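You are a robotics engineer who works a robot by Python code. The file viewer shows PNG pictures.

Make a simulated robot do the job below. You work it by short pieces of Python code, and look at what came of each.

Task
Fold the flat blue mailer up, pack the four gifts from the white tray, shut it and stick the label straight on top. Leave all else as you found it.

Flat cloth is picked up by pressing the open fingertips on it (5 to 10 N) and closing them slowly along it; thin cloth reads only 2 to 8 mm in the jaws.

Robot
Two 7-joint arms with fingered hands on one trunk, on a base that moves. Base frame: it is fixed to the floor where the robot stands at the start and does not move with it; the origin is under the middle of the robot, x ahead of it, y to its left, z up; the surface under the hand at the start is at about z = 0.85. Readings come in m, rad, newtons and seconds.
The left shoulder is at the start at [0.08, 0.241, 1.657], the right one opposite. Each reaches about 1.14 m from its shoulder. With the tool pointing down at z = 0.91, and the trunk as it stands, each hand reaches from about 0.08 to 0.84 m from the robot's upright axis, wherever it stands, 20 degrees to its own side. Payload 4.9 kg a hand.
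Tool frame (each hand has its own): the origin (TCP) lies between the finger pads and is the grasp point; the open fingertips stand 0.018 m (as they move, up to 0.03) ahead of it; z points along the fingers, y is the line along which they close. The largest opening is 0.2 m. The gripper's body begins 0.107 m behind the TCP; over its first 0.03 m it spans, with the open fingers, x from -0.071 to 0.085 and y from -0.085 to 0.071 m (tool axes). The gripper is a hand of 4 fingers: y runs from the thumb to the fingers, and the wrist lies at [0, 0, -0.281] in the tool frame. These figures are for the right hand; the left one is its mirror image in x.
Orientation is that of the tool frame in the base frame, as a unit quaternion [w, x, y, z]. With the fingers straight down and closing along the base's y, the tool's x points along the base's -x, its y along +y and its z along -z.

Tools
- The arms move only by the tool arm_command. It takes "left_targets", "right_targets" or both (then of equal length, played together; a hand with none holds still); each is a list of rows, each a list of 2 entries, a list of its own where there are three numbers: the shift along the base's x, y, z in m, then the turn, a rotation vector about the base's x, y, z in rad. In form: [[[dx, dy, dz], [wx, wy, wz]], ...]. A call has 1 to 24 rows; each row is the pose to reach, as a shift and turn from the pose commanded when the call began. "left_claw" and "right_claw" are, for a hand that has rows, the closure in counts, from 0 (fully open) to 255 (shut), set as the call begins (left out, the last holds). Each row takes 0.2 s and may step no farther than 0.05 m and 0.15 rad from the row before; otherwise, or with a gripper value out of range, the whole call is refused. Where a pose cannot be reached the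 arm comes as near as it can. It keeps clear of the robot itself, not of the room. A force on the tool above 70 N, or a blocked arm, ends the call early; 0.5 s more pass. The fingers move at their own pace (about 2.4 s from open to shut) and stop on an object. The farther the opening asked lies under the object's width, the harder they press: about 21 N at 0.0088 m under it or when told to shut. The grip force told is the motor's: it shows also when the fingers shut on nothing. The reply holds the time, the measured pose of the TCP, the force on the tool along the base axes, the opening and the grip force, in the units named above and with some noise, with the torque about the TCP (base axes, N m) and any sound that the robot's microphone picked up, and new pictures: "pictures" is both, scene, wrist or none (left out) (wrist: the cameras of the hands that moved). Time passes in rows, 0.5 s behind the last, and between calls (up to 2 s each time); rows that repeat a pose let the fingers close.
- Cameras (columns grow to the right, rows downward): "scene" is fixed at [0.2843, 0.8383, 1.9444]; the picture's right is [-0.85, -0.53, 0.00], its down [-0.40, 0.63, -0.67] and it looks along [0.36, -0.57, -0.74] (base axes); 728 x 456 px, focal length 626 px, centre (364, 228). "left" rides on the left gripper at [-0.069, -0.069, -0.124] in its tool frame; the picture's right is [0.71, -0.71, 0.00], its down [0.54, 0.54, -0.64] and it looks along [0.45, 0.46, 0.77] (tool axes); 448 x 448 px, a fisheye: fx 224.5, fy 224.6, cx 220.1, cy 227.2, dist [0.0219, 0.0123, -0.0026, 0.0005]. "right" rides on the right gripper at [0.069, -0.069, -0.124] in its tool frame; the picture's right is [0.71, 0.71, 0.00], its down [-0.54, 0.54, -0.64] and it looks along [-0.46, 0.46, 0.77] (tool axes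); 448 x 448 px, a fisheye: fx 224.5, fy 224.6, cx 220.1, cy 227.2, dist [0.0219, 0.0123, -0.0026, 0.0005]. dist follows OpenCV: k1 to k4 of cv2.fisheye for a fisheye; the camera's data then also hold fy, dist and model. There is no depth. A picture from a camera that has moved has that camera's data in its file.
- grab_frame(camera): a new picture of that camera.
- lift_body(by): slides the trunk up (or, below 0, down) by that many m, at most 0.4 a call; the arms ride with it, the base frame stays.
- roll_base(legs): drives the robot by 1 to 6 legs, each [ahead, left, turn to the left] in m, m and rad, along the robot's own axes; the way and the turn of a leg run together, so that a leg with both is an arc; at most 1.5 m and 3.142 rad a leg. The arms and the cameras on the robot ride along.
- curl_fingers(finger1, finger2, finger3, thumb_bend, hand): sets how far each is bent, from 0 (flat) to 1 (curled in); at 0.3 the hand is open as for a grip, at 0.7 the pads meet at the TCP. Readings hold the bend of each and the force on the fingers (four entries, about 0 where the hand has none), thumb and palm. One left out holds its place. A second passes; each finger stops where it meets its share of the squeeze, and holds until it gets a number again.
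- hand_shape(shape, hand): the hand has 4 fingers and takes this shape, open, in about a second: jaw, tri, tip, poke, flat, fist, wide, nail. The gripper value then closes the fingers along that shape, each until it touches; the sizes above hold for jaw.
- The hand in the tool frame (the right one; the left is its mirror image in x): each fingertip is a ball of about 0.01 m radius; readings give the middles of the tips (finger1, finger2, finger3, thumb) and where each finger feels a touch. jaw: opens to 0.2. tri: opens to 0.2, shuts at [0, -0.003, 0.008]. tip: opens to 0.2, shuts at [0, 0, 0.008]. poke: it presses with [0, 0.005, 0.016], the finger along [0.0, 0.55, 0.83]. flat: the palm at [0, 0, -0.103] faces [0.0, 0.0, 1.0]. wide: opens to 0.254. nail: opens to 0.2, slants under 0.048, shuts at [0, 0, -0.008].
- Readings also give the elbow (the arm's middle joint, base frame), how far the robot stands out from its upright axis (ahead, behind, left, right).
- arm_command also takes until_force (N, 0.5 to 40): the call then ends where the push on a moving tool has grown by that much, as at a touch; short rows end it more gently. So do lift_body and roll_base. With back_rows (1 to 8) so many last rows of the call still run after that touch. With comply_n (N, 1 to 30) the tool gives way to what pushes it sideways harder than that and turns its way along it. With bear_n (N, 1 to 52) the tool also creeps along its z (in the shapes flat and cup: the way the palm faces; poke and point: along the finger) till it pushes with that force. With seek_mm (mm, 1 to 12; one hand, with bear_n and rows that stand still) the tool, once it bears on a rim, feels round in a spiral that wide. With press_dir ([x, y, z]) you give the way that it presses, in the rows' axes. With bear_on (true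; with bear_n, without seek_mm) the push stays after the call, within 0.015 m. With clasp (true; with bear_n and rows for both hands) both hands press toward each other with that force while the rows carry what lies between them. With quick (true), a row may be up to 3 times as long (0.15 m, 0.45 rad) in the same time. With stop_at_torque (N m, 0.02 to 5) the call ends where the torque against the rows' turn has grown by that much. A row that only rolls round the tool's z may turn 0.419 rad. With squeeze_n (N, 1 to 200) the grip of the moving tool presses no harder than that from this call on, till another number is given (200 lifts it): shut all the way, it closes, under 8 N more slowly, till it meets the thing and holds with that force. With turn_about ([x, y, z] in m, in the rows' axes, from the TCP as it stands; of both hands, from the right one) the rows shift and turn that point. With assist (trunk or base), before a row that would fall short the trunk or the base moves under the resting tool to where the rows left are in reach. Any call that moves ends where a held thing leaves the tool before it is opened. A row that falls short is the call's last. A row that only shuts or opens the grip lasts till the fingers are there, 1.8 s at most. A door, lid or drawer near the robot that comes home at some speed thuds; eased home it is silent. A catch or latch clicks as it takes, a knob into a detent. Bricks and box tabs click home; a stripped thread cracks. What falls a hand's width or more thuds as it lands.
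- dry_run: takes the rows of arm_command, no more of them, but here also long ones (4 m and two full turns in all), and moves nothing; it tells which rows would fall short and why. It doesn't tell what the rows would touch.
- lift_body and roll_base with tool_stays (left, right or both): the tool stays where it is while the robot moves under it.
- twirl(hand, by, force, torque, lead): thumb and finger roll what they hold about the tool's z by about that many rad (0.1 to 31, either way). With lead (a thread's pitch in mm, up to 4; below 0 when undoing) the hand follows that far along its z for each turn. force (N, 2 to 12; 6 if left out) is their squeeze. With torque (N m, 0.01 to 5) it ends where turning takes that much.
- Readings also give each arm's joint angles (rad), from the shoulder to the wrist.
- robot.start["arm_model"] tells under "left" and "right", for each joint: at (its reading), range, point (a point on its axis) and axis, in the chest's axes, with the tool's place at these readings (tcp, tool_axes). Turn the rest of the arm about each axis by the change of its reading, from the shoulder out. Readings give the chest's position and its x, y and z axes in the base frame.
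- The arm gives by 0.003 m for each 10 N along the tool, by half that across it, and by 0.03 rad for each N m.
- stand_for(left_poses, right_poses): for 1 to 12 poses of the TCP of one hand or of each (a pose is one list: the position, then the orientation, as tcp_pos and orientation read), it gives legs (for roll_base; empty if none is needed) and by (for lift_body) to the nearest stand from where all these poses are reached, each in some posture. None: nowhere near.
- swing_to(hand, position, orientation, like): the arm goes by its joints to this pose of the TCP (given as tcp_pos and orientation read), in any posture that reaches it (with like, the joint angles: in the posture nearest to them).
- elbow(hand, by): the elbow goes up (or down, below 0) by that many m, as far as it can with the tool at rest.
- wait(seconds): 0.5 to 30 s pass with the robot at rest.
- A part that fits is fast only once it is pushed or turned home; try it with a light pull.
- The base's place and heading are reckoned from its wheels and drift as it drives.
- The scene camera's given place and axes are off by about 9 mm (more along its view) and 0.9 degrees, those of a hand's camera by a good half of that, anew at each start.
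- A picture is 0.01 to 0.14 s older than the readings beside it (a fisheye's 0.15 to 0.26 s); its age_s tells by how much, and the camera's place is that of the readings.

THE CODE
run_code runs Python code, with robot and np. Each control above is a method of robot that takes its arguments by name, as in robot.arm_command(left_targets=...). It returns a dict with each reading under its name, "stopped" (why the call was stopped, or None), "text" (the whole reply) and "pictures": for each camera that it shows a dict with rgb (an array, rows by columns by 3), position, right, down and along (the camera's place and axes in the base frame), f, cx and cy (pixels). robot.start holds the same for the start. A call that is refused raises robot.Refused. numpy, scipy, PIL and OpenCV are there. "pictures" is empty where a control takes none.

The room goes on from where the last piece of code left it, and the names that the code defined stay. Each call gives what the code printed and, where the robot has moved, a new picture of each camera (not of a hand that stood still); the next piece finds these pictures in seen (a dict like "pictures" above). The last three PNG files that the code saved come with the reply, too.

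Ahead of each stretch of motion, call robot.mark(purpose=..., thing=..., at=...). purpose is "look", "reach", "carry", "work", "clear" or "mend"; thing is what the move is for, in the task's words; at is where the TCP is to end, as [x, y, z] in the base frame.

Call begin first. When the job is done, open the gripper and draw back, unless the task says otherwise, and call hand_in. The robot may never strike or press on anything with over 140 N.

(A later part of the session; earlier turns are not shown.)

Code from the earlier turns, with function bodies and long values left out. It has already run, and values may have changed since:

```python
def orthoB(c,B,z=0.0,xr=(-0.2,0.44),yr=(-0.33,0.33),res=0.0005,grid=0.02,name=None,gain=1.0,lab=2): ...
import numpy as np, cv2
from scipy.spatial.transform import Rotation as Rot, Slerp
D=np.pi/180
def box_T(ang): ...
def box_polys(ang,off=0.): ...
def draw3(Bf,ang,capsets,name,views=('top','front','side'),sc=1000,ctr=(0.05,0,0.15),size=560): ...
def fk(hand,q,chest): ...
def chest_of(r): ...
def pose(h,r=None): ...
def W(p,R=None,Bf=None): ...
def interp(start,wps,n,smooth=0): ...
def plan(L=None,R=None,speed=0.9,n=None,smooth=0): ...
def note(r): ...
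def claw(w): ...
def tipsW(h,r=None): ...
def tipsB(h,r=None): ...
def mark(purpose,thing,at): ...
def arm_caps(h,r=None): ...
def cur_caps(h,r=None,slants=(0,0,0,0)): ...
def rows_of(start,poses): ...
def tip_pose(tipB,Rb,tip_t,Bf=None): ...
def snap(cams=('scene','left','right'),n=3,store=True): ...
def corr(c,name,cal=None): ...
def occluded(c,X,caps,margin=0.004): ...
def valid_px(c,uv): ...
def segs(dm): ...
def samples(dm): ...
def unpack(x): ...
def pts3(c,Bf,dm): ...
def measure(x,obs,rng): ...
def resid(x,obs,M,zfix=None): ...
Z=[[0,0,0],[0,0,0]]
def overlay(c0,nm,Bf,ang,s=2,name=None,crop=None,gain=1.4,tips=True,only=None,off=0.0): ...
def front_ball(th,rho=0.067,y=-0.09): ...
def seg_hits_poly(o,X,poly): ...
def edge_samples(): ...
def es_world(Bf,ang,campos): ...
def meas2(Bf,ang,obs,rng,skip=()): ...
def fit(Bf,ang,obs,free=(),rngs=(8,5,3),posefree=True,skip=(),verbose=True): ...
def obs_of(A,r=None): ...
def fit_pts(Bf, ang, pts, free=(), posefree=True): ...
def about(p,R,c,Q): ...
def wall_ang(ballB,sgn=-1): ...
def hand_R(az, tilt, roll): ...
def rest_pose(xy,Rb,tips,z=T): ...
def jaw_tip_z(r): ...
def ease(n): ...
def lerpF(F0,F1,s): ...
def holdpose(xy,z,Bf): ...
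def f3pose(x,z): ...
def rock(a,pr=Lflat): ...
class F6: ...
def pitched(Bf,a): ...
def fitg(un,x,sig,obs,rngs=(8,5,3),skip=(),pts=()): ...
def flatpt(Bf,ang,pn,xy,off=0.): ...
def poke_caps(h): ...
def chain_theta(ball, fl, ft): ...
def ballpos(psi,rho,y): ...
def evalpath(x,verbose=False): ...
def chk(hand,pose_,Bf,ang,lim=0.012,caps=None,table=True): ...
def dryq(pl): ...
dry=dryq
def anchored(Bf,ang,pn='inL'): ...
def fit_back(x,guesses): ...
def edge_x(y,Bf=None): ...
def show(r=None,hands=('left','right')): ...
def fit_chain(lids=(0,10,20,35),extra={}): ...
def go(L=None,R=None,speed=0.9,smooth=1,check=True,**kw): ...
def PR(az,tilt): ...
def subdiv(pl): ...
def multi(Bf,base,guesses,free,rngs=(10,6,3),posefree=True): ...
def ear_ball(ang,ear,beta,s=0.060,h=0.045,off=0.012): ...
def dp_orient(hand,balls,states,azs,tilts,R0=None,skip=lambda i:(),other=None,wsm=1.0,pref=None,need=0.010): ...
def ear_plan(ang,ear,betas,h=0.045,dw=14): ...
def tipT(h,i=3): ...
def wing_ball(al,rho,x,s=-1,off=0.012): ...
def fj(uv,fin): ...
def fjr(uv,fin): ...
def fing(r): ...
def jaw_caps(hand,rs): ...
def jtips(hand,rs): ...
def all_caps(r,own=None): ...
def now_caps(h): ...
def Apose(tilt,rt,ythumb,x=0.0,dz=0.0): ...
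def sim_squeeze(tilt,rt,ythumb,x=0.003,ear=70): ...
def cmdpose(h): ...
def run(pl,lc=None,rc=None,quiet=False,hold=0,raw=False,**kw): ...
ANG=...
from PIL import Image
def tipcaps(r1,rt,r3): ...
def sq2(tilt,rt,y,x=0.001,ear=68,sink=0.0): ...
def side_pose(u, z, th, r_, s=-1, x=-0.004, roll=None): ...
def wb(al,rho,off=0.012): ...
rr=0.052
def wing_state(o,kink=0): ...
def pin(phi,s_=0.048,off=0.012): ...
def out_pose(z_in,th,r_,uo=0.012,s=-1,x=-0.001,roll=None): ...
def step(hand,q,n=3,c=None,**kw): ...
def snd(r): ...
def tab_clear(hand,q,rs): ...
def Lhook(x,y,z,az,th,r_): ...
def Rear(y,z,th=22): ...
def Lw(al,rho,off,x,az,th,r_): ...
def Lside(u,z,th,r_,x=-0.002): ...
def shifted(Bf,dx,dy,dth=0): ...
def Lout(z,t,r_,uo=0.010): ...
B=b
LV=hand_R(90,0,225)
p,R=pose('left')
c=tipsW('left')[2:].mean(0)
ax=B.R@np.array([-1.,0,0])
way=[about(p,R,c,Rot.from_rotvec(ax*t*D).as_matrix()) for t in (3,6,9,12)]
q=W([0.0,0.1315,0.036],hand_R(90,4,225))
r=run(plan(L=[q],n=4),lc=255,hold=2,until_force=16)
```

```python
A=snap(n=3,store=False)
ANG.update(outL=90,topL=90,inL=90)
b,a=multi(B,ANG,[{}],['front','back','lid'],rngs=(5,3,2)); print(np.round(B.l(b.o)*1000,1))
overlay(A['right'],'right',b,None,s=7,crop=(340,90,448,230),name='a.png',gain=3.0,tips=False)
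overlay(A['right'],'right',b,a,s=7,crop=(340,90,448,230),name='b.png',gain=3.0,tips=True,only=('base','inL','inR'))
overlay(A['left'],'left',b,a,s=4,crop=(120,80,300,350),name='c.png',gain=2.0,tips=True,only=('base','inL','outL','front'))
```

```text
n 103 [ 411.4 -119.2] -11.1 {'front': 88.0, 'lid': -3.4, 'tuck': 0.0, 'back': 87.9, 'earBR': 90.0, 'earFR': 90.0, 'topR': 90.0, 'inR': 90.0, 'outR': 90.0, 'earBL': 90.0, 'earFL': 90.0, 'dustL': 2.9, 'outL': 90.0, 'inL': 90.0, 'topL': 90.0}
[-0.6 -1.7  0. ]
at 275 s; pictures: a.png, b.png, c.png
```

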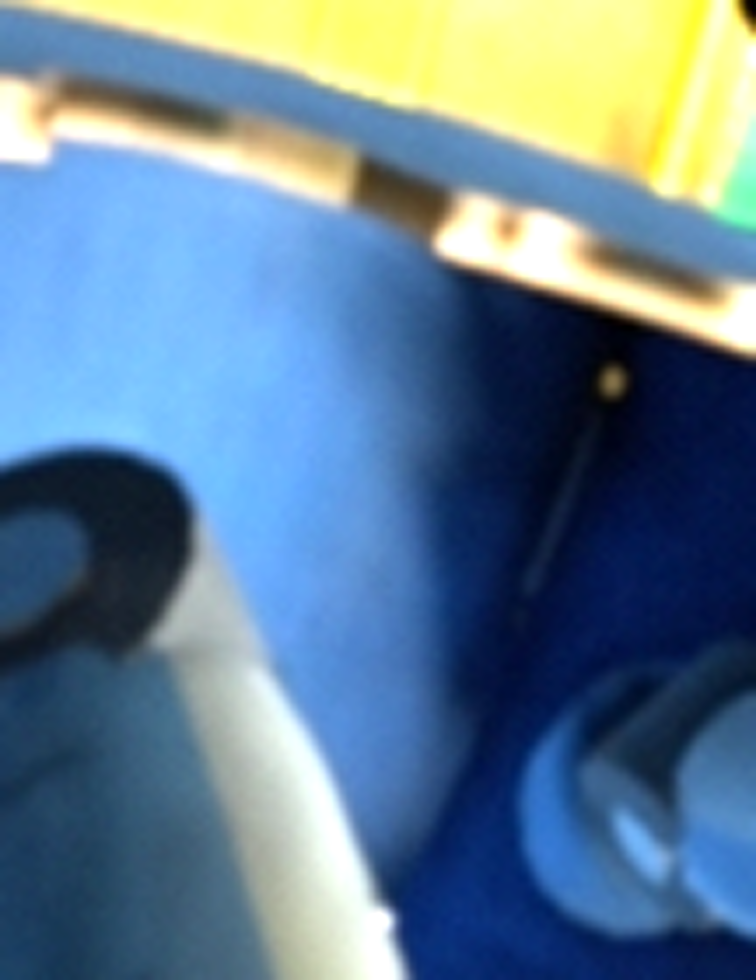

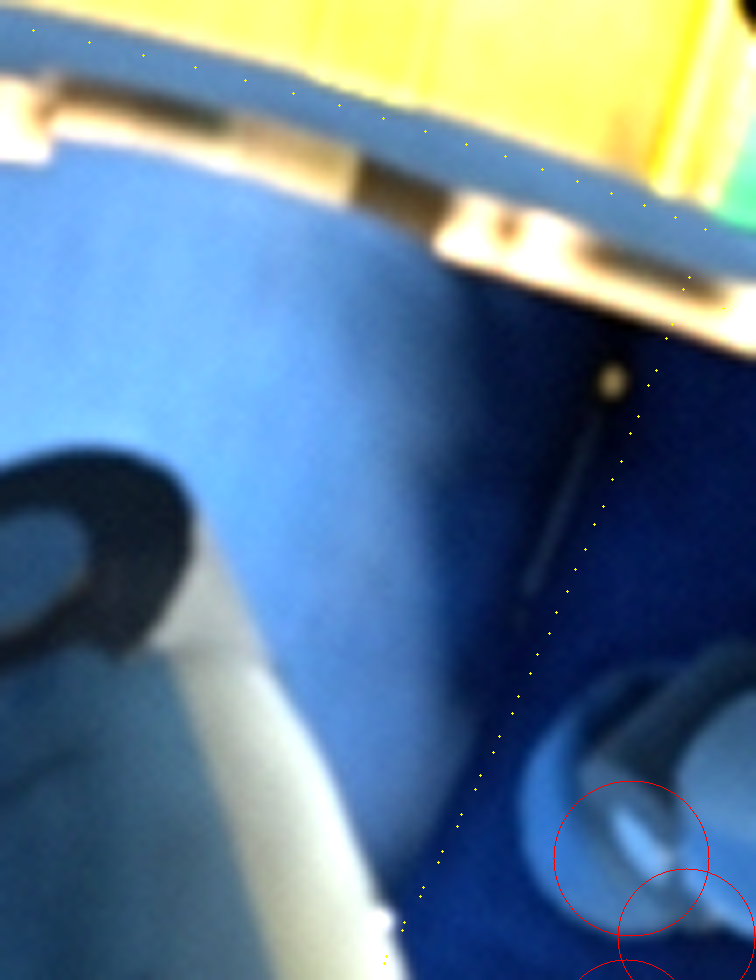

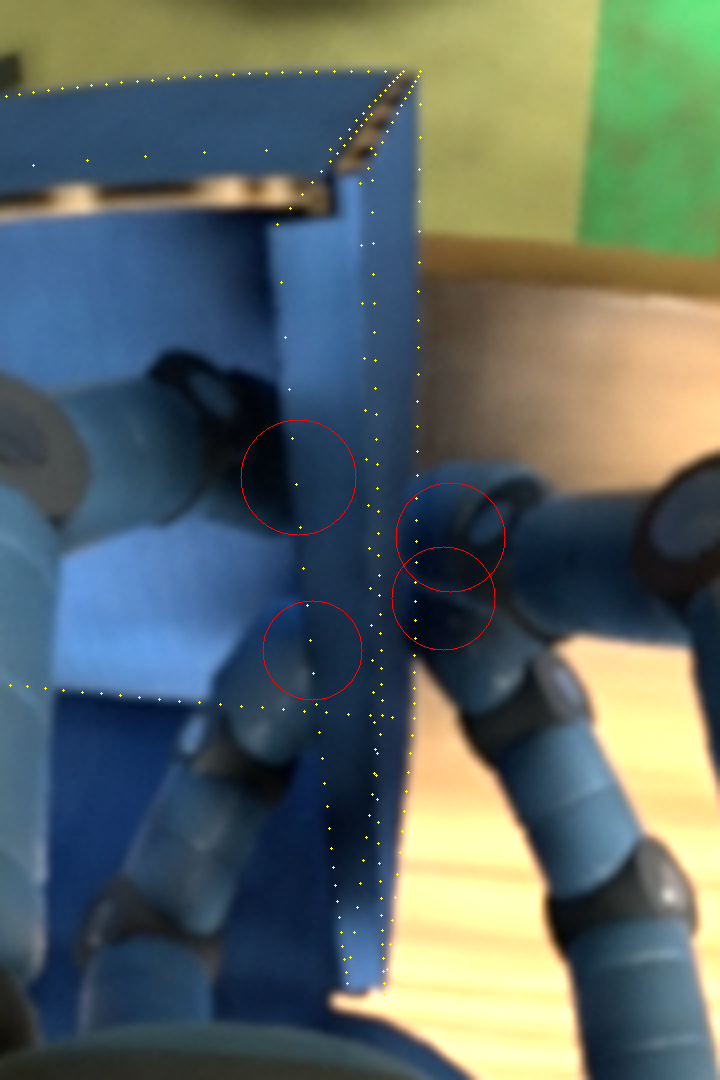

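```python
pb=B.l(pose('left')[0])
r=run(plan(L=[W([0.0,pb[1]+0.002,0.036],LV)],n=2),hold=1,until_force=16); snd(r); print(np.round(tipsB('left')*1000).tolist())
way=[W([0.0,0.128,0.044],LV),W([0.0,0.127,0.055],LV),W([0.0,0.128,0.085],LV),W([0.0,0.135,0.110],LV),W([0.0,0.152,0.114],LV),W([0.0,0.156,0.108],LV)]
mark('reach','mailer left side wall top',way[-1][0])
pl={'left':[way[0],way[0]]+way[1:]}
try: r=run(pl,lc=claw(0.07),hold=1)
except RuntimeError as e:
    print(e); r=go(L=way[1:],speed=0.6,hold=1)
snd(r); print(np.round(tipsB('left')*1000).tolist())
A=snap(n=3,store=False)
b,a=multi(B,ANG,[{}],['front','back','lid','outL'],rngs=(5,3,2)); print(np.round(B.l(b.o)*1000,1))
overlay(A['right'],'right',b,a,s=7,crop=(340,90,448,230),name='b.png',gain=3.0,tips=True,only=('base','inL','inR'))
overlay(A['left'],'left',b,a,s=4,crop=(100,80,300,350),name='c.png',gain=2.0,tips=True,only=('base','inL','outL','front'))
```

```text
t 276.1  
  left p [ -1.1 132.   40.2] z [-0. -0. -1.] F [-0.8 -0.7  5.8] w 0.0329 ff [3.7, 5.1, 0.1, 0.1, 0.0, 0.0] q [-1.41 -0.1   0.76  1.65  0.07 -1.58 -0.33]
    touch [[-0.0229, -0.0048, 0.002], [0.0053, 0.0235, 0.0008], None, None]
[[-21.0, 110.0, 39.0], [18.0, 111.0, 39.0], [7.0, 136.0, 38.0], [-7.0, 138.0, 37.0]]
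t 278.9  
  left p [  0.4 158.5 104. ] z [ 0.    0.01 -1.  ] F [ 0.1  0.3 -0.5] w 0.0711 ff [0.1, 0.0, 0.0, 0.0, 0.0, 0.0] q [-1.44 -0.14  0.82  1.83  0.1  -1.74 -0.34]
[[-31.0, 127.0, 95.0], [32.0, 127.0, 95.0], [31.0, 189.0, 96.0], [-32.0, 190.0, 95.0]]
n 114 [ 411.5 -119.5] -11.2 {'front': 87.2, 'lid': 2.4, 'tuck': 0.0, 'back': 84.9, 'earBR': 90.0, 'earFR': 90.0, 'topR': 90.0, 'inR': 90.0, 'outR': 90.0, 'earBL': 90.0, 'earFL': 90.0, 'dustL': 2.9, 'outL': 90.6, 'inL': 90.0, 'topL': 90.0}
[-0.5 -2.   0. ]
at 279 s; pictures: scene, left, b.png, c.png
```

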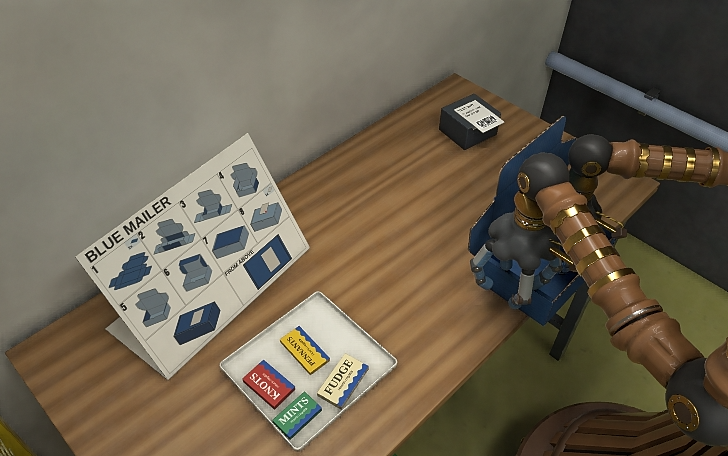

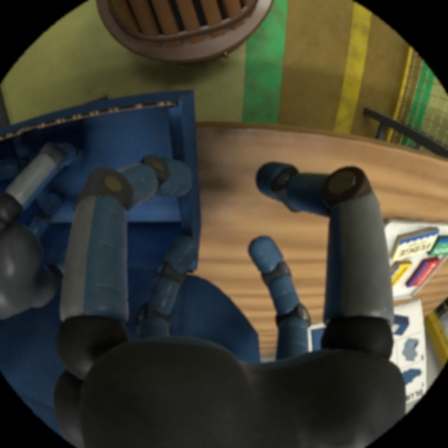

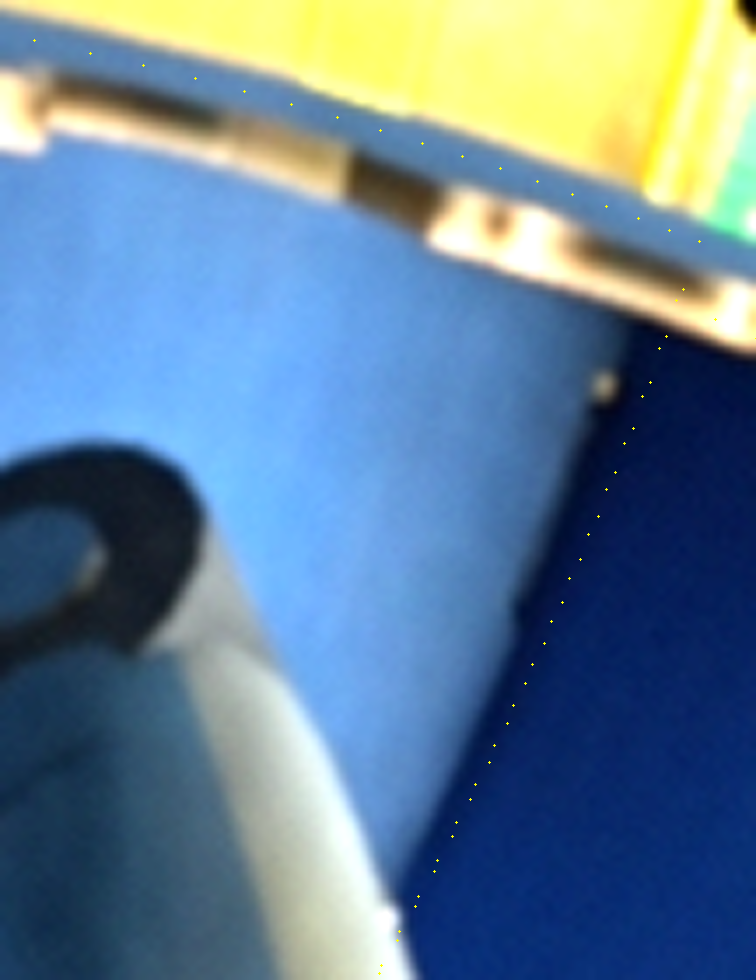

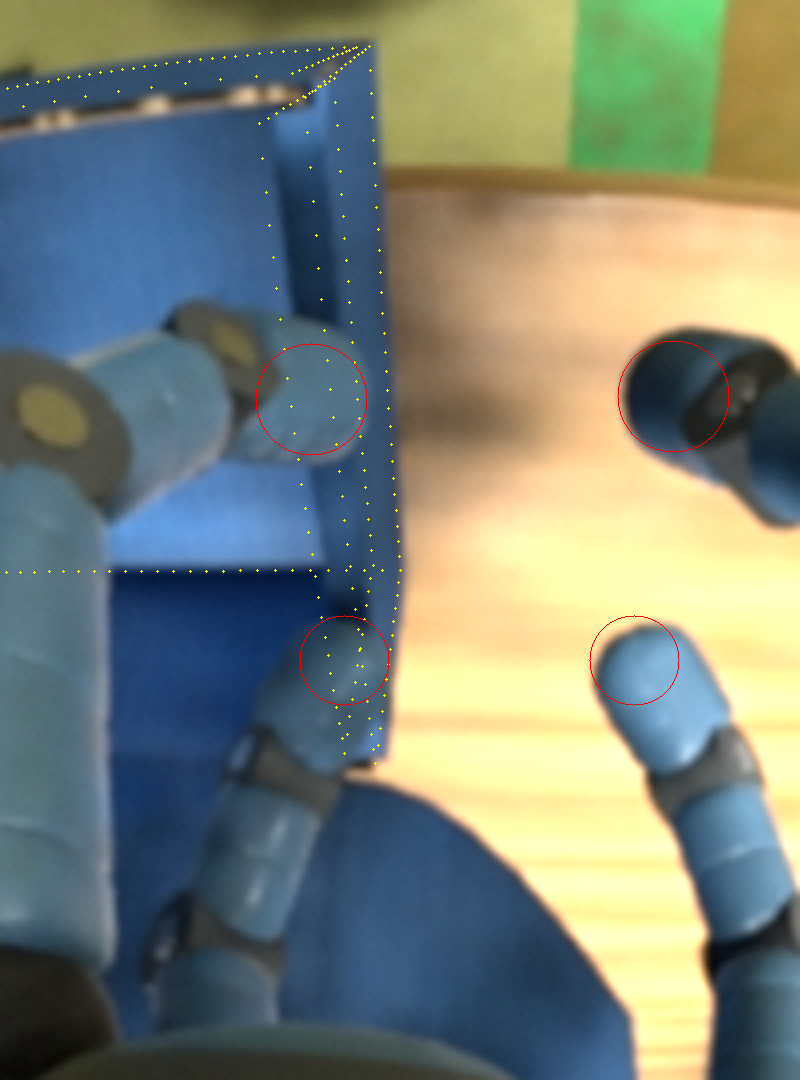

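```python
B=b
d=(B.R@np.array([0,-0.004,0.0])).tolist()
mark('work','mailer left side wall tabs',pose('left')[0]+d-[0,0,0.003])
r=note(robot.arm_command(left_targets=[[d,[0,0,0]]]*7,bear_n=22,press_dir=[0,0,-1])); snd(r); show(r); print(np.round(tipsB('left')*1000,1).tolist())
```

```text
t 280.8  
  left p [ -1.1 157.8 103. ] z [ 0.01 -0.02 -1.  ] F [-0.8  4.  21.2] w 0.0708 ff [15.4, 10.8, 0.0, 0.1, 0.0, 0.0] q [-1.43 -0.14  0.82  1.83  0.12 -1.72 -0.35]
    touch [[-0.0417, 0.0042, 0.0191], [-0.0049, 0.0423, 0.019], None, None]
  right p [  3.6 -44.5  20.6] z [ 0.  0. -1.] F [ 0.5 -0.7 16.2] w 0.0617 ff [2.0, 2.4, 5.4, 0.1, 5.4, 0.1] q [-0.72 -0.29  0.36  1.79  0.1  -1.51 -0.22]
    touch [[0.0393, -0.0018, 0.0188], [-0.0013, 0.0405, 0.0189], [-0.0401, -0.0002, 0.0198], [-0.0007, -0.0423, 0.0187]]
[[-33.2, 127.2, 96.6], [29.8, 127.5, 95.5], [29.5, 188.7, 94.8], [-33.5, 189.3, 93.6]]
at 281 s; pictures: scene
```

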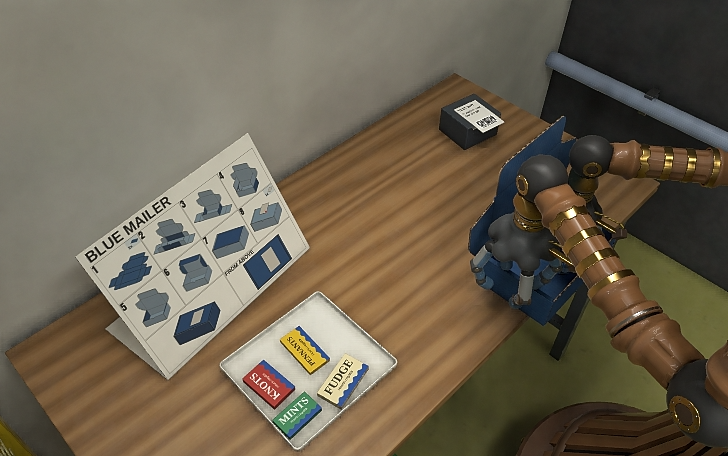

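```python
pb=B.l(pose('left')[0])
r=run({'left':[W([0.0,pb[1]-0.001,0.107],LV),W([0.0,0.1535,0.1065],LV)]},hold=1,quiet=True); print(np.round(tipsB('left')*1000,1).tolist())
r=note(robot.arm_command(left_targets=[Z]*7,bear_n=24,press_dir=[0,0,-1])); snd(r); show(r); print(np.round(tipsB('left')*1000,1).tolist())
```

```text
[[-30.6, 119.5, 98.7], [32.2, 120.2, 98.9], [31.3, 183.2, 99.5], [-31.7, 184.1, 98.9]]
t 283.8  
  left p [  3.7 148.4 101.6] z [ 0.02 -0.   -1.  ] F [ 0.7 -1.2 18.6] w 0.0697 ff [0.1, 24.2, 0.0, 0.1, 0.1, 0.0] q [-1.43 -0.13  0.8   1.82  0.09 -1.71 -0.34]
    touch [None, [0.0046, 0.0402, 0.0181], None, None]
  right p [  3.4 -44.3  22.2] z [ 0.    0.01 -1.  ] F [ 0.8 -1.  15.9] w 0.0619 ff [5.6, 0.0, 9.3, 0.1, 0.8, 0.0] q [-0.72 -0.29  0.36  1.79  0.1  -1.51 -0.22]
    touch [[0.0384, -0.0015, 0.0187], None, [-0.0394, -0.0015, 0.0188], [-0.0023, -0.043, 0.0194]]
[[-26.9, 115.4, 91.5], [34.0, 118.6, 95.5], [34.5, 179.4, 94.1], [-28.5, 180.0, 92.2]]
at 284 s; pictures: scene, left
```

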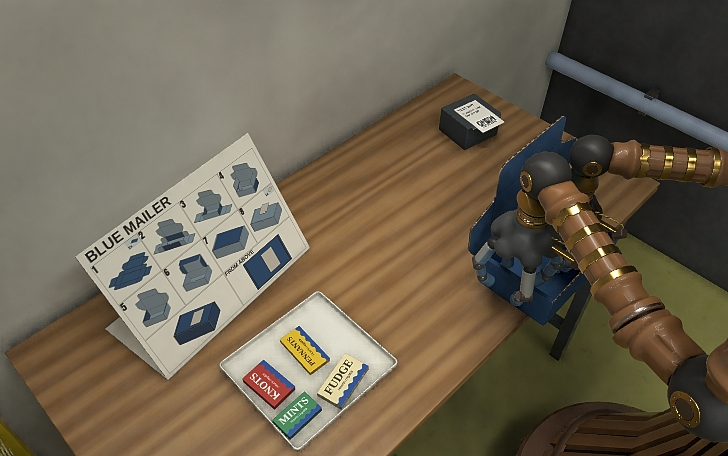

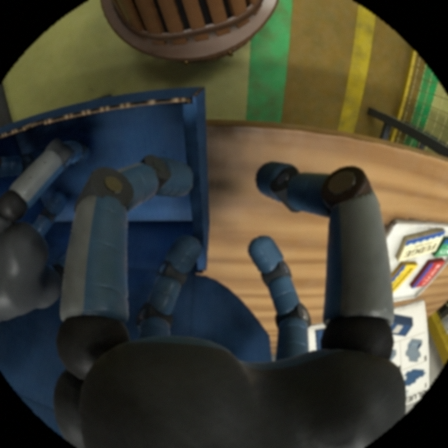

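```python
A=snap(n=4,store=False)
cR=corr(A['right'],'right')
im1=orthoB(cR,B,z=0.003,xr=(-0.09,0.09),yr=(0.09,0.15),res=0.0002,grid=0.01,gain=3.0,lab=1)
im2=orthoB(cR,B,z=0.003,xr=(-0.09,0.09),yr=(-0.15,-0.09),res=0.0002,grid=0.01,gain=3.0,lab=1)
Image.fromarray(np.hstack([im1,im2])).save('a.png')
overlay(A['right'],'right',B,None,s=2,name='b.png',gain=2.5,tips=False)
overlay(A['left'],'left',B,ANG,s=6,crop=(140,70,260,240),name='c.png',gain=2.0,tips=False,only=('base','inL','outL','front'))
```

```text
at 284 s; pictures: a.png, b.png, c.png
```

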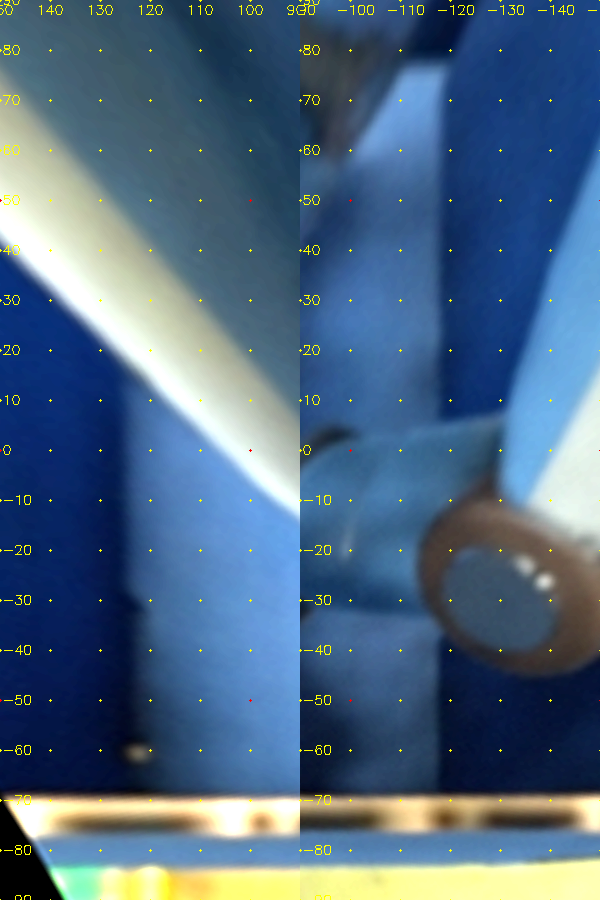

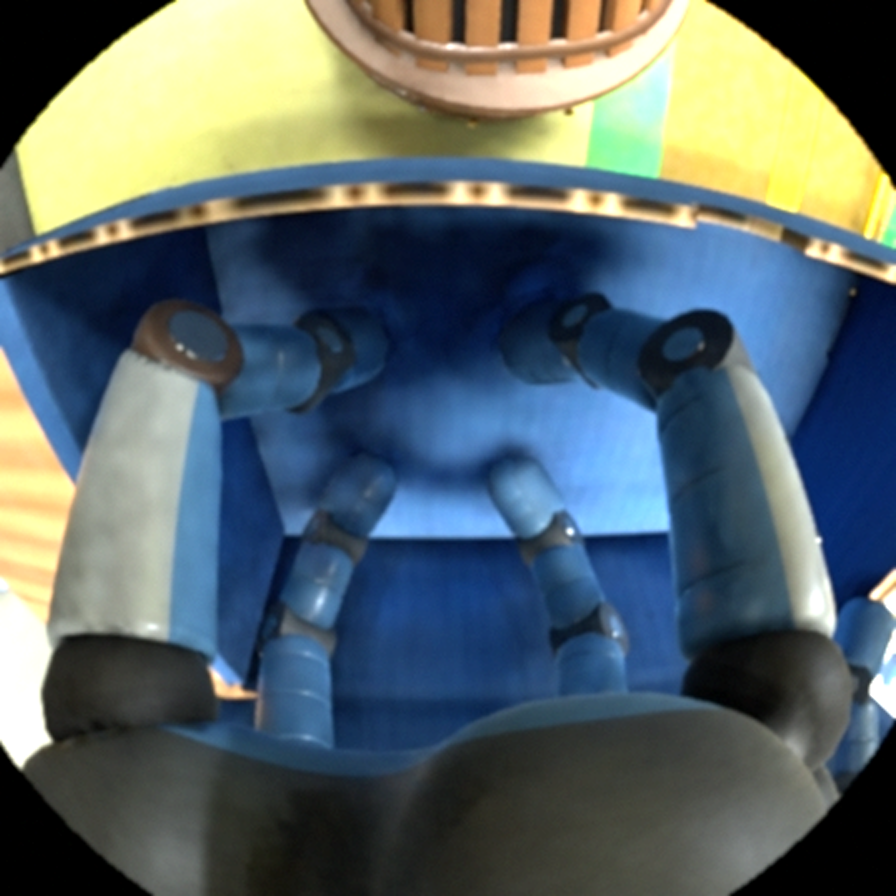

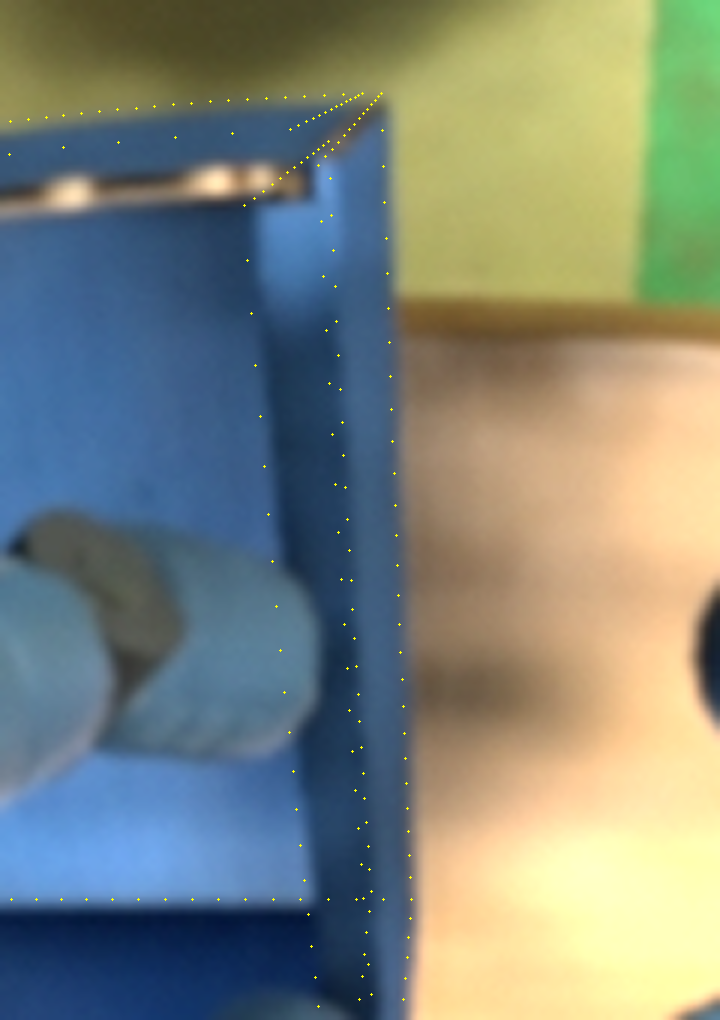

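```python
pb=B.l(pose('left')[0])
way=[W([0.0,0.146,0.112],LV),W([0.0,0.130,0.110],LV),W([0.0,0.126,0.085],LV),W([0.0,0.126,0.050],LV),W([0.0,0.126,0.030],LV)]
mark('mend','mailer left side wall tabs',way[-1][0])
r=run({'left':way},quiet=True)
r=note(robot.arm_command(left_targets=[Z]*7,left_claw=255)); snd(r)
for i in range(3):
    print(r['t'],r['left_gripper_force'],r['left_bend'],r['left_finger forces'],r['left_mean force'],np.round(tipsB('left')*1000,1).tolist())
    if r['left_gripper_force']>18: break
    r=note(robot.wait(seconds=0.7)); snd(r)
A=snap(cams=('right',),n=4,store=False)
im1=orthoB(corr(A['right'],'right'),B,z=0.003,xr=(-0.09,0.03),yr=(0.09,0.15),res=0.0002,grid=0.01,gain=3.5,lab=1,name='a.png')
```

```text
t 285.2 stopped in row 5 (left hand): the force on the tool passed its limit at 82 N (the readings ['stops so far: 1, the hardest at 82 N']
  left p [  4.7 124.8  99.6] z [-0. -0. -1.] F [ 1.1 -2.3  4. ] w 0.0672 ff [1.6, 2.6, 0.0, 0.0, 0.0, 0.0] q [-1.41 -0.08  0.77  1.79  0.06 -1.73 -0.33]
    touch [[-0.0328, 0.0057, 0.0163], [-0.0064, 0.0347, 0.0156], None, None]
Traceback (most recent call last):
  File "code129", line 4, in <module>
    r=run({'left':way},quiet=True)
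  File "code68", line 25, in run
    if r['stopped'] and 'until_force' not in kw: raise RuntimeError('stopped: '+r['stopped'])
                                                 ^^^^^^^^^^^^^^^^^^^^^^^^^^^^^^^^^^^^^^^^^^^^
RuntimeError: stopped: stopped in row 5 (left hand): the force on the tool passed its limit at 82 N (the readings are from after the stop); the commanded pose is now the measured one
at 285 s; hardest force stop 82 N; pictures: scene, left
```

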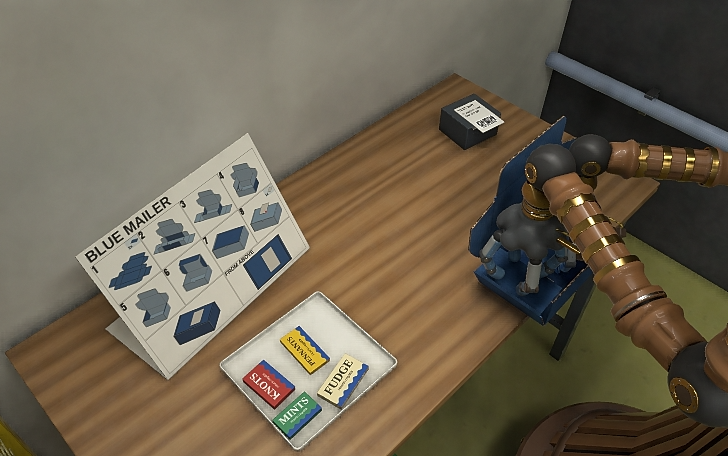

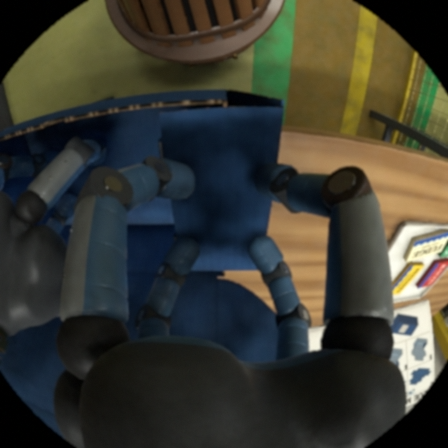

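```python
A=snap(n=3,store=False)
b,a=multi(B,ANG,[dict(outL=o,topL=t,inL=i,earFL=88,earBL=88) for o,t,i in[(70,70,45),(65,80,40),(75,60,50),(70,90,25)]],['front','back','lid','outL','inL'])
overlay(A['left'],'left',b,a,s=3,crop=(60,50,360,350),name='c.png',gain=2.0,tips=True)
overlay(A['right'],'right',b,None,s=2,name='b.png',gain=2.5,tips=False)
overlay(A['scene'],'scene',b,a,s=6,crop=(460,200,610,340),name='a.png',gain=1.6)
print(np.round(tipsB('left')*1000,1).tolist()); show()
```

```text
n 144 [ 412.6 -120.1] -10.7 {'front': 87.1, 'lid': 4.6, 'tuck': 0.0, 'back': 83.8, 'earBR': 90.0, 'earFR': 90.0, 'topR': 90.0, 'inR': 90.0, 'outR': 90.0, 'earBL': 88.0, 'earFL': 88.0, 'dustL': 2.9, 'outL': 65.7, 'inL': 58.4, 'topL': 60.0}
[[-20.4, 99.7, 94.2], [30.9, 98.5, 95.9], [28.9, 150.2, 94.7], [-21.9, 151.8, 95.3]]
t 285.2 stopped in row 5 (left hand): the force on the tool passed its limit at 82 N (the readings ['stops so far: 1, the hardest at 82 N']
  left p [  4.7 124.8  99.6] z [-0. -0. -1.] F [ 1.1 -2.3  4. ] w 0.0672 ff [1.6, 2.6, 0.0, 0.0, 0.0, 0.0] q [-1.41 -0.08  0.77  1.79  0.06 -1.73 -0.33]
    touch [[-0.0328, 0.0057, 0.0163], [-0.0064, 0.0347, 0.0156], None, None]
  right p [  5.1 -46.2  21.3] z [-0. -0. -1.] F [ 0.1 -0.8  3.4] w 0.0602 ff [1.4, 0.0, 2.0, 0.0, 0.1, 0.1] q [-0.72 -0.29  0.36  1.79  0.1  -1.52 -0.22]
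    touch [[0.0401, 0.004, 0.0203], None, [-0.0377, 0.0029, 0.02], None]
at 285 s; pictures: c.png, b.png, a.png
```

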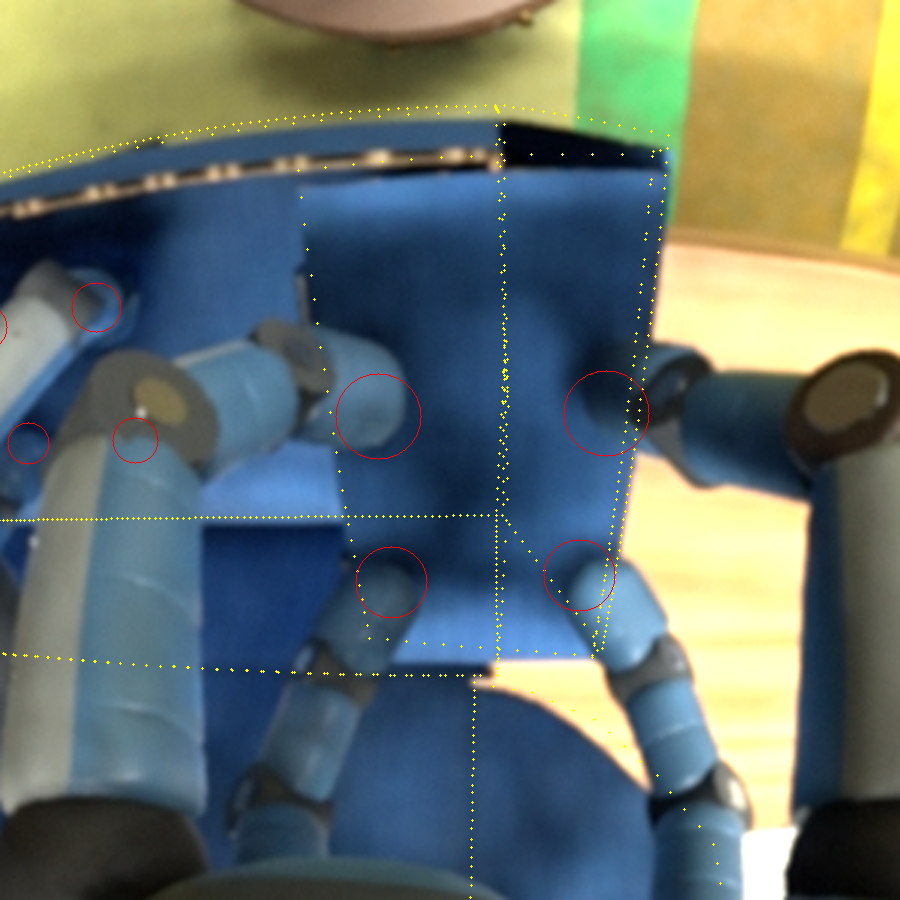

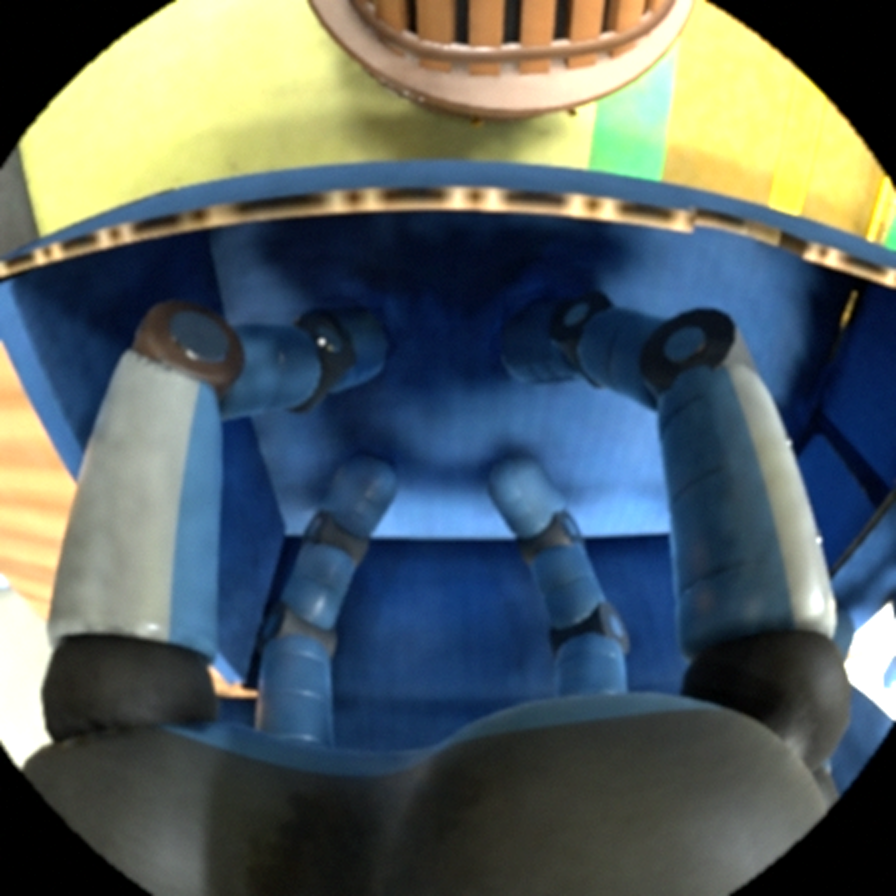

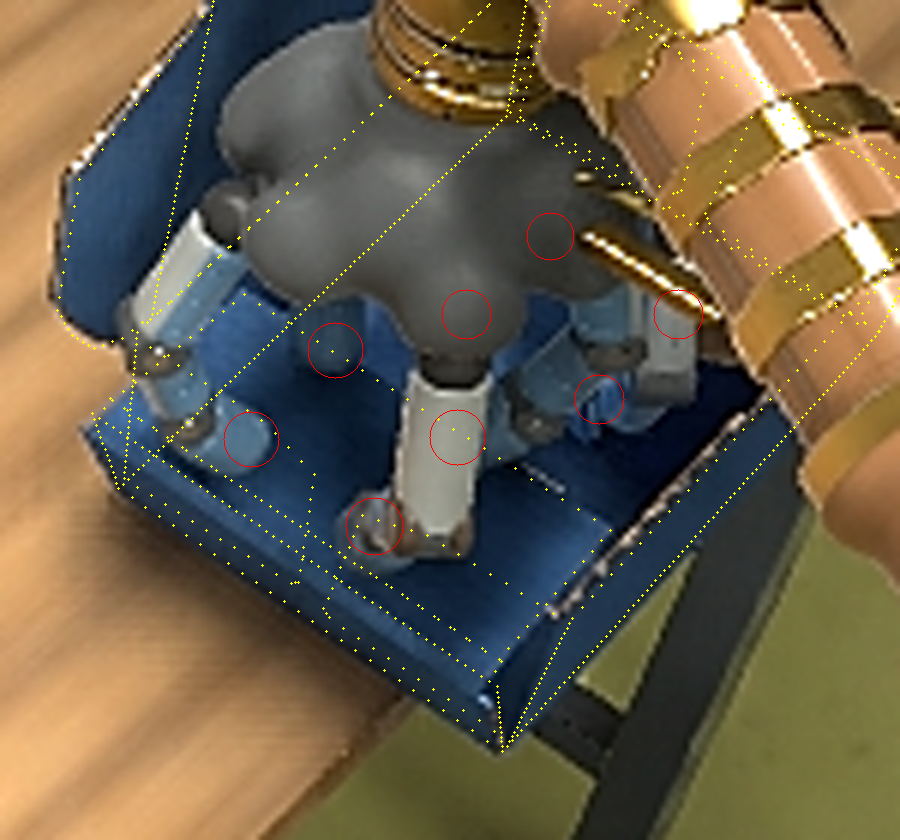

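```python
B=b; ANG.update(a); ANG.update(back=85,lid=1)
mark('mend','mailer left side wall',Lside(*pin(85),31,rr)[0])
r=note(robot.arm_command(right_targets=[Z]*3,bear_n=16,bear_on=True,press_dir=[0,0,-1])); show(r,('right',))
way=[Lside(-0.030,0.101,3,0.043,x=0),Lside(-0.020,0.104,10,rr,x=0),Lside(-0.014,0.105,22,rr,x=0),Lside(-0.014,0.105,32,rr,x=0)]
for q in way: print(chk('left',q,B,ANG,caps=jaw_caps('left',rr),lim=0.012,table=False))
r=run(plan(L=way,n=6),lc=claw(0.084),until_force=8); snd(r); assert not r['stopped']
r=run(plan(L=[Lside(-0.054,0.105,32,rr,x=0)],n=4),until_force=8,hold=1); snd(r); print(np.round(tipsB('left')*1000).tolist())
A=snap(n=2,store=False)
b,a=multi(B,ANG,[dict(outL=90,topL=70,inL=12),dict(outL=85,topL=70,inL=20)],['outL','inL'],rngs=(5,3,2)); print(np.round(B.l(b.o)*1000,1))
overlay(A['left'],'left',b,a,s=2,name='c.png',gain=1.6,tips=True)
```

```text
t 286.3  ['stops so far: 1, the hardest at 82 N']
  right p [  2.  -44.2  21.3] z [-0. -0. -1.] F [-0.8 -0.8 13.1] w 0.0606 ff [6.6, 0.0, 5.7, 0.0, 4.2, 0.0] q [-0.72 -0.28  0.36  1.78  0.1  -1.52 -0.22]
    touch [[0.0389, 0.0016, 0.0195], None, [-0.0387, 0.0007, 0.0188], [-0.0001, -0.0435, 0.019]]
{'outL': (9.5, 10), 'topL': (4.8, 10), 'inL': (4.8, 10)}
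{'outL': (11.9, 10), 'topL': (11.9, 10)}
{'outL': (8.5, 10), 'topL': (8.5, 10)}
{'outL': (5.5, 14), 'topL': (5.8, 14)}
t 288.7 stopped in row 6 (left hand): the force on the tool changed by as much as was asked; the c ['stops so far: 1, the hardest at 82 N']
  left p [  0.7 156.5 100.1] z [ 0.   -0.4  -0.92] F [-0.3 -1.1 -0.2] w 0.0836 ff [0.0, 0.1, 0.2, 0.0, 0.0, 0.0] q [-1.27 -0.24  0.83  1.81  0.57 -1.53 -0.5 ]
Traceback (most recent call last):
  File "code131", line 6, in <module>
    r=run(plan(L=way,n=6),lc=claw(0.084),until_force=8); snd(r); assert not r['stopped']
                                                                        ^^^^^^^^^^^^^^^^
AssertionError
at 289 s; pictures: scene, left
```

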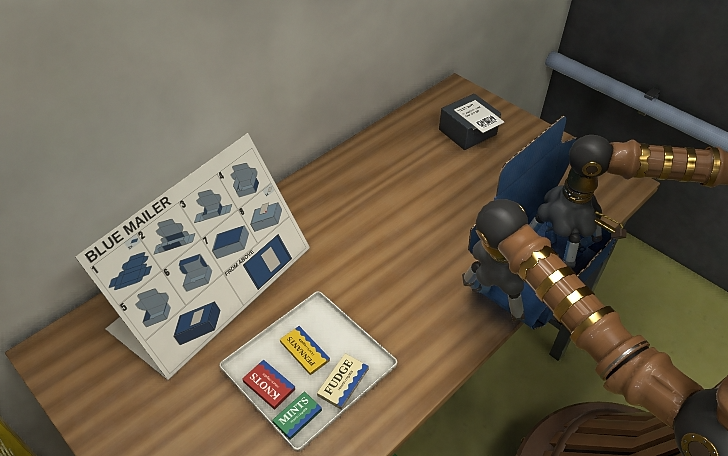

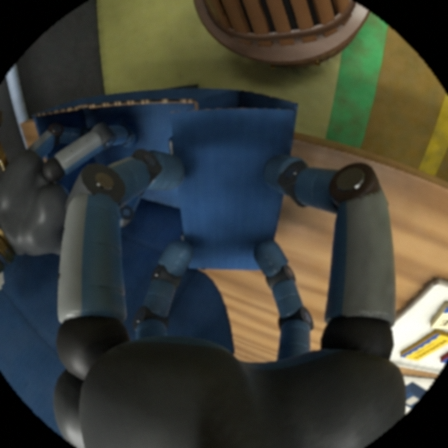

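```python
A=snap(n=3,store=False)
b,a=multi(B,ANG,[dict(outL=o,topL=t,inL=i,earFL=85,earBL=85) for o,t,i in[(50,60,55),(45,60,55),(55,60,50),(40,60,60)]],['outL','inL'],posefree=False)
overlay(A['left'],'left',b,a,s=3,crop=(60,50,360,350),name='c.png',gain=2.0,tips=True)
overlay(A['scene'],'scene',b,a,s=6,crop=(450,200,600,350),name='a.png',gain=1.6)
print(np.round(tipsB('left')*1000,1).tolist()); print({k:np.round(v[[0,2]]*1000).tolist() for k,v in box_polys(a).items() if k in('outL','inL')})
```

```text
n 105 [ 412.6 -120.1] -10.7 {'front': 87.1, 'lid': 1.0, 'tuck': 0.0, 'back': 85.0, 'earBR': 90.0, 'earFR': 90.0, 'topR': 90.0, 'inR': 90.0, 'outR': 90.0, 'earBL': 85.0, 'earFL': 85.0, 'dustL': 2.9, 'outL': 42.1, 'inL': 55.6, 'topL': 60.0}
[[-36.1, 119.9, 107.9], [38.2, 119.3, 106.7], [37.9, 186.7, 77.6], [-35.8, 186.2, 78.0]]
{'outL': [[-82.0, 131.0, 2.0], [82.0, 192.0, 56.0]], 'inL': [[-78.0, 190.0, 64.0], [75.0, 120.0, 93.0]]}
at 289 s; pictures: c.png, a.png
```

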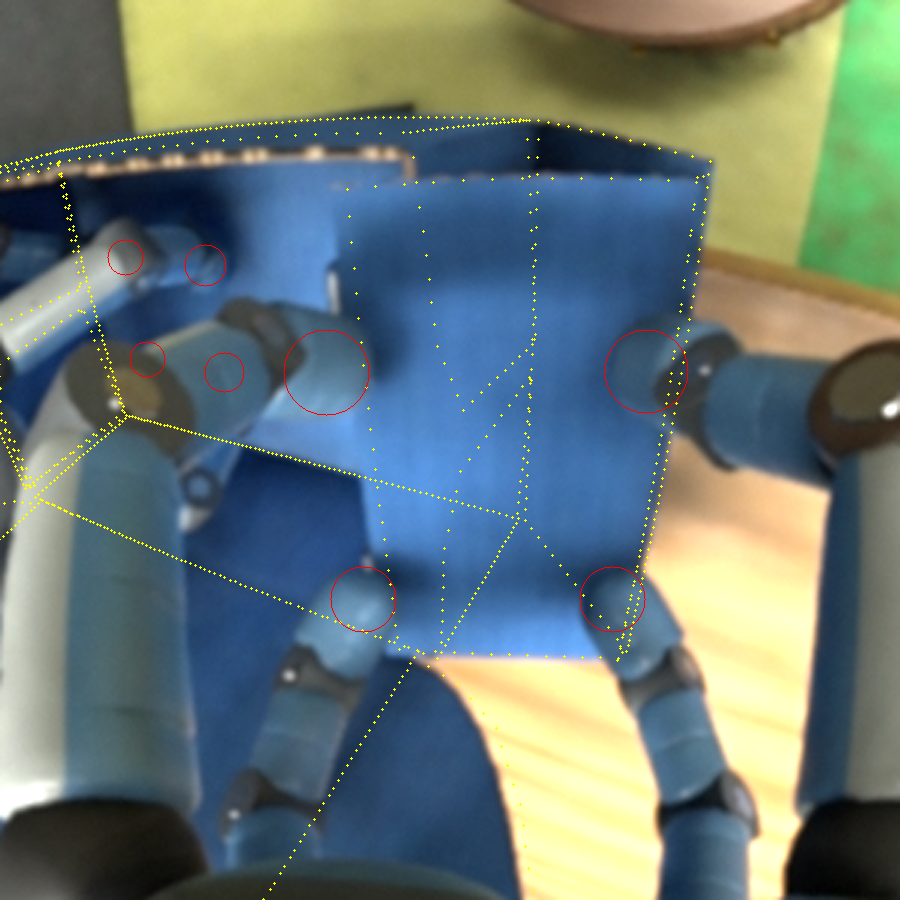

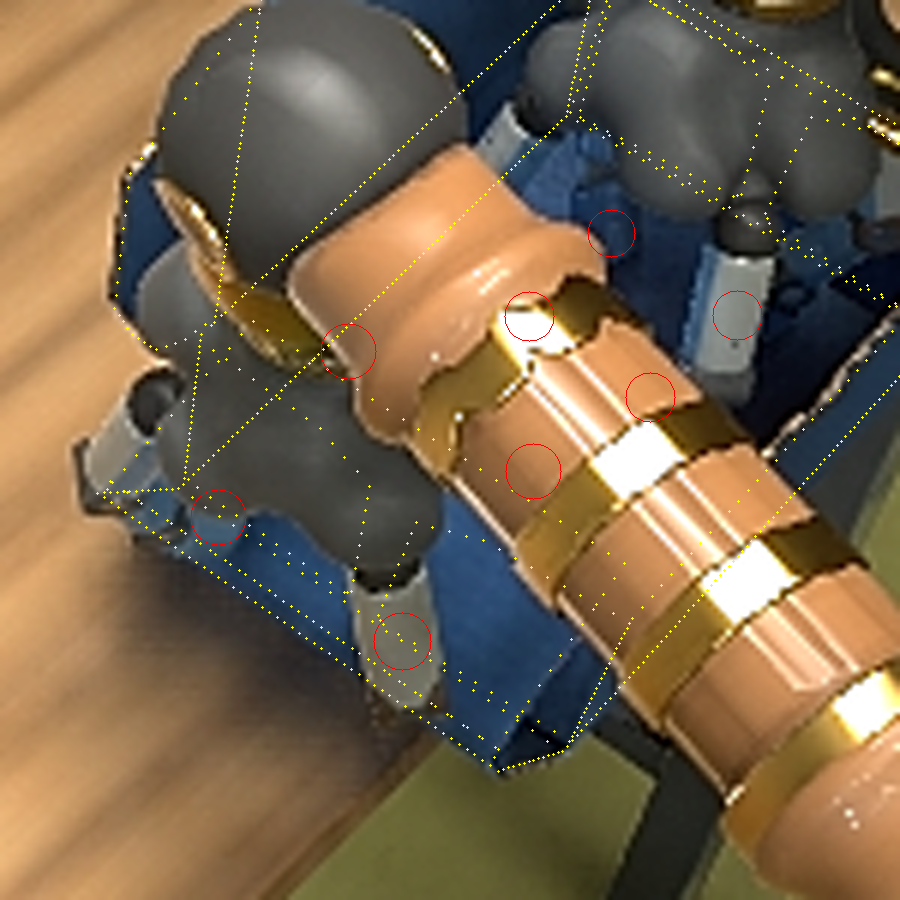

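```python
ANG.update(a)
def Lo(u,z,t,r_=rr):
    d=1.4142*r_; return Lside(u/1000-d*np.cos(t*D),z/1000+d*np.sin(t*D),t,r_,x=0.0)
w1=[Lo(64,84,25),Lo(84,78,30),Lo(90,58,42),Lo(80,42,52)]
for q in w1: print(chk('left',q,B,ANG,caps=jaw_caps('left',rr),lim=0.015,table=True))
w2=[Lo(62,41,52),Lo(50,52,45),Lo(35,62,36),Lo(23,66,30),Lo(11,64,26)]
assert dry(plan(L=w1+w2))
r=run(plan(L=w1,n=6),quiet=True)
r=run(plan(L=w2,n=8),until_force=8,hold=1); snd(r); print(np.round(tipsB('left')*1000).tolist())
A=snap(n=2,store=False)
b,a=multi(B,{**ANG,'earFL':90,'earBL':90},[dict(outL=90,topL=70,inL=40),dict(outL=88,topL=70,inL=25)],['outL','inL'],rngs=(6,3,2)); print(np.round(B.l(b.o)*1000,1))
overlay(A['left'],'left',b,a,s=2,name='c.png',gain=1.6,tips=True)
```

```text
{'topL': (8.3, 10), 'inL': (8.1, 10)}
{}
{}
{'outL': (12.0, 10), 'topL': (12.0, 10), 'inL': (11.7, 2)}
DRY ['every row is in reach']
t 294.8  ['stops so far: 1, the hardest at 82 N']
  left p [ -1.8 113.3  88.2] z [ 0.   -0.44 -0.9 ] F [-0.3  1.2  0.6] w 0.0823 ff [0.0, 0.0, 0.1, 0.0, 1.0, 0.0] q [-1.29 -0.21  0.79  1.76  0.57 -1.46 -0.46]
    touch [None, None, None, [-0.0061, -0.0457, 0.0125]]
[[-38.0, 77.0, 97.0], [36.0, 77.0, 96.0], [36.0, 143.0, 64.0], [-38.0, 142.0, 65.0]]
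n 136 [ 411.1 -119.4] -10.8 {'front': 87.1, 'lid': 1.0, 'tuck': 0.0, 'back': 85.0, 'earBR': 90.0, 'earFR': 90.0, 'topR': 90.0, 'inR': 90.0, 'outR': 90.0, 'earBL': 90.0, 'earFL': 90.0, 'dustL': 2.9, 'outL': 89.0, 'inL': 42.7, 'topL': 70.0}
[-1.6  0.4  0. ]
at 295 s; pictures: scene, left, c.png
```

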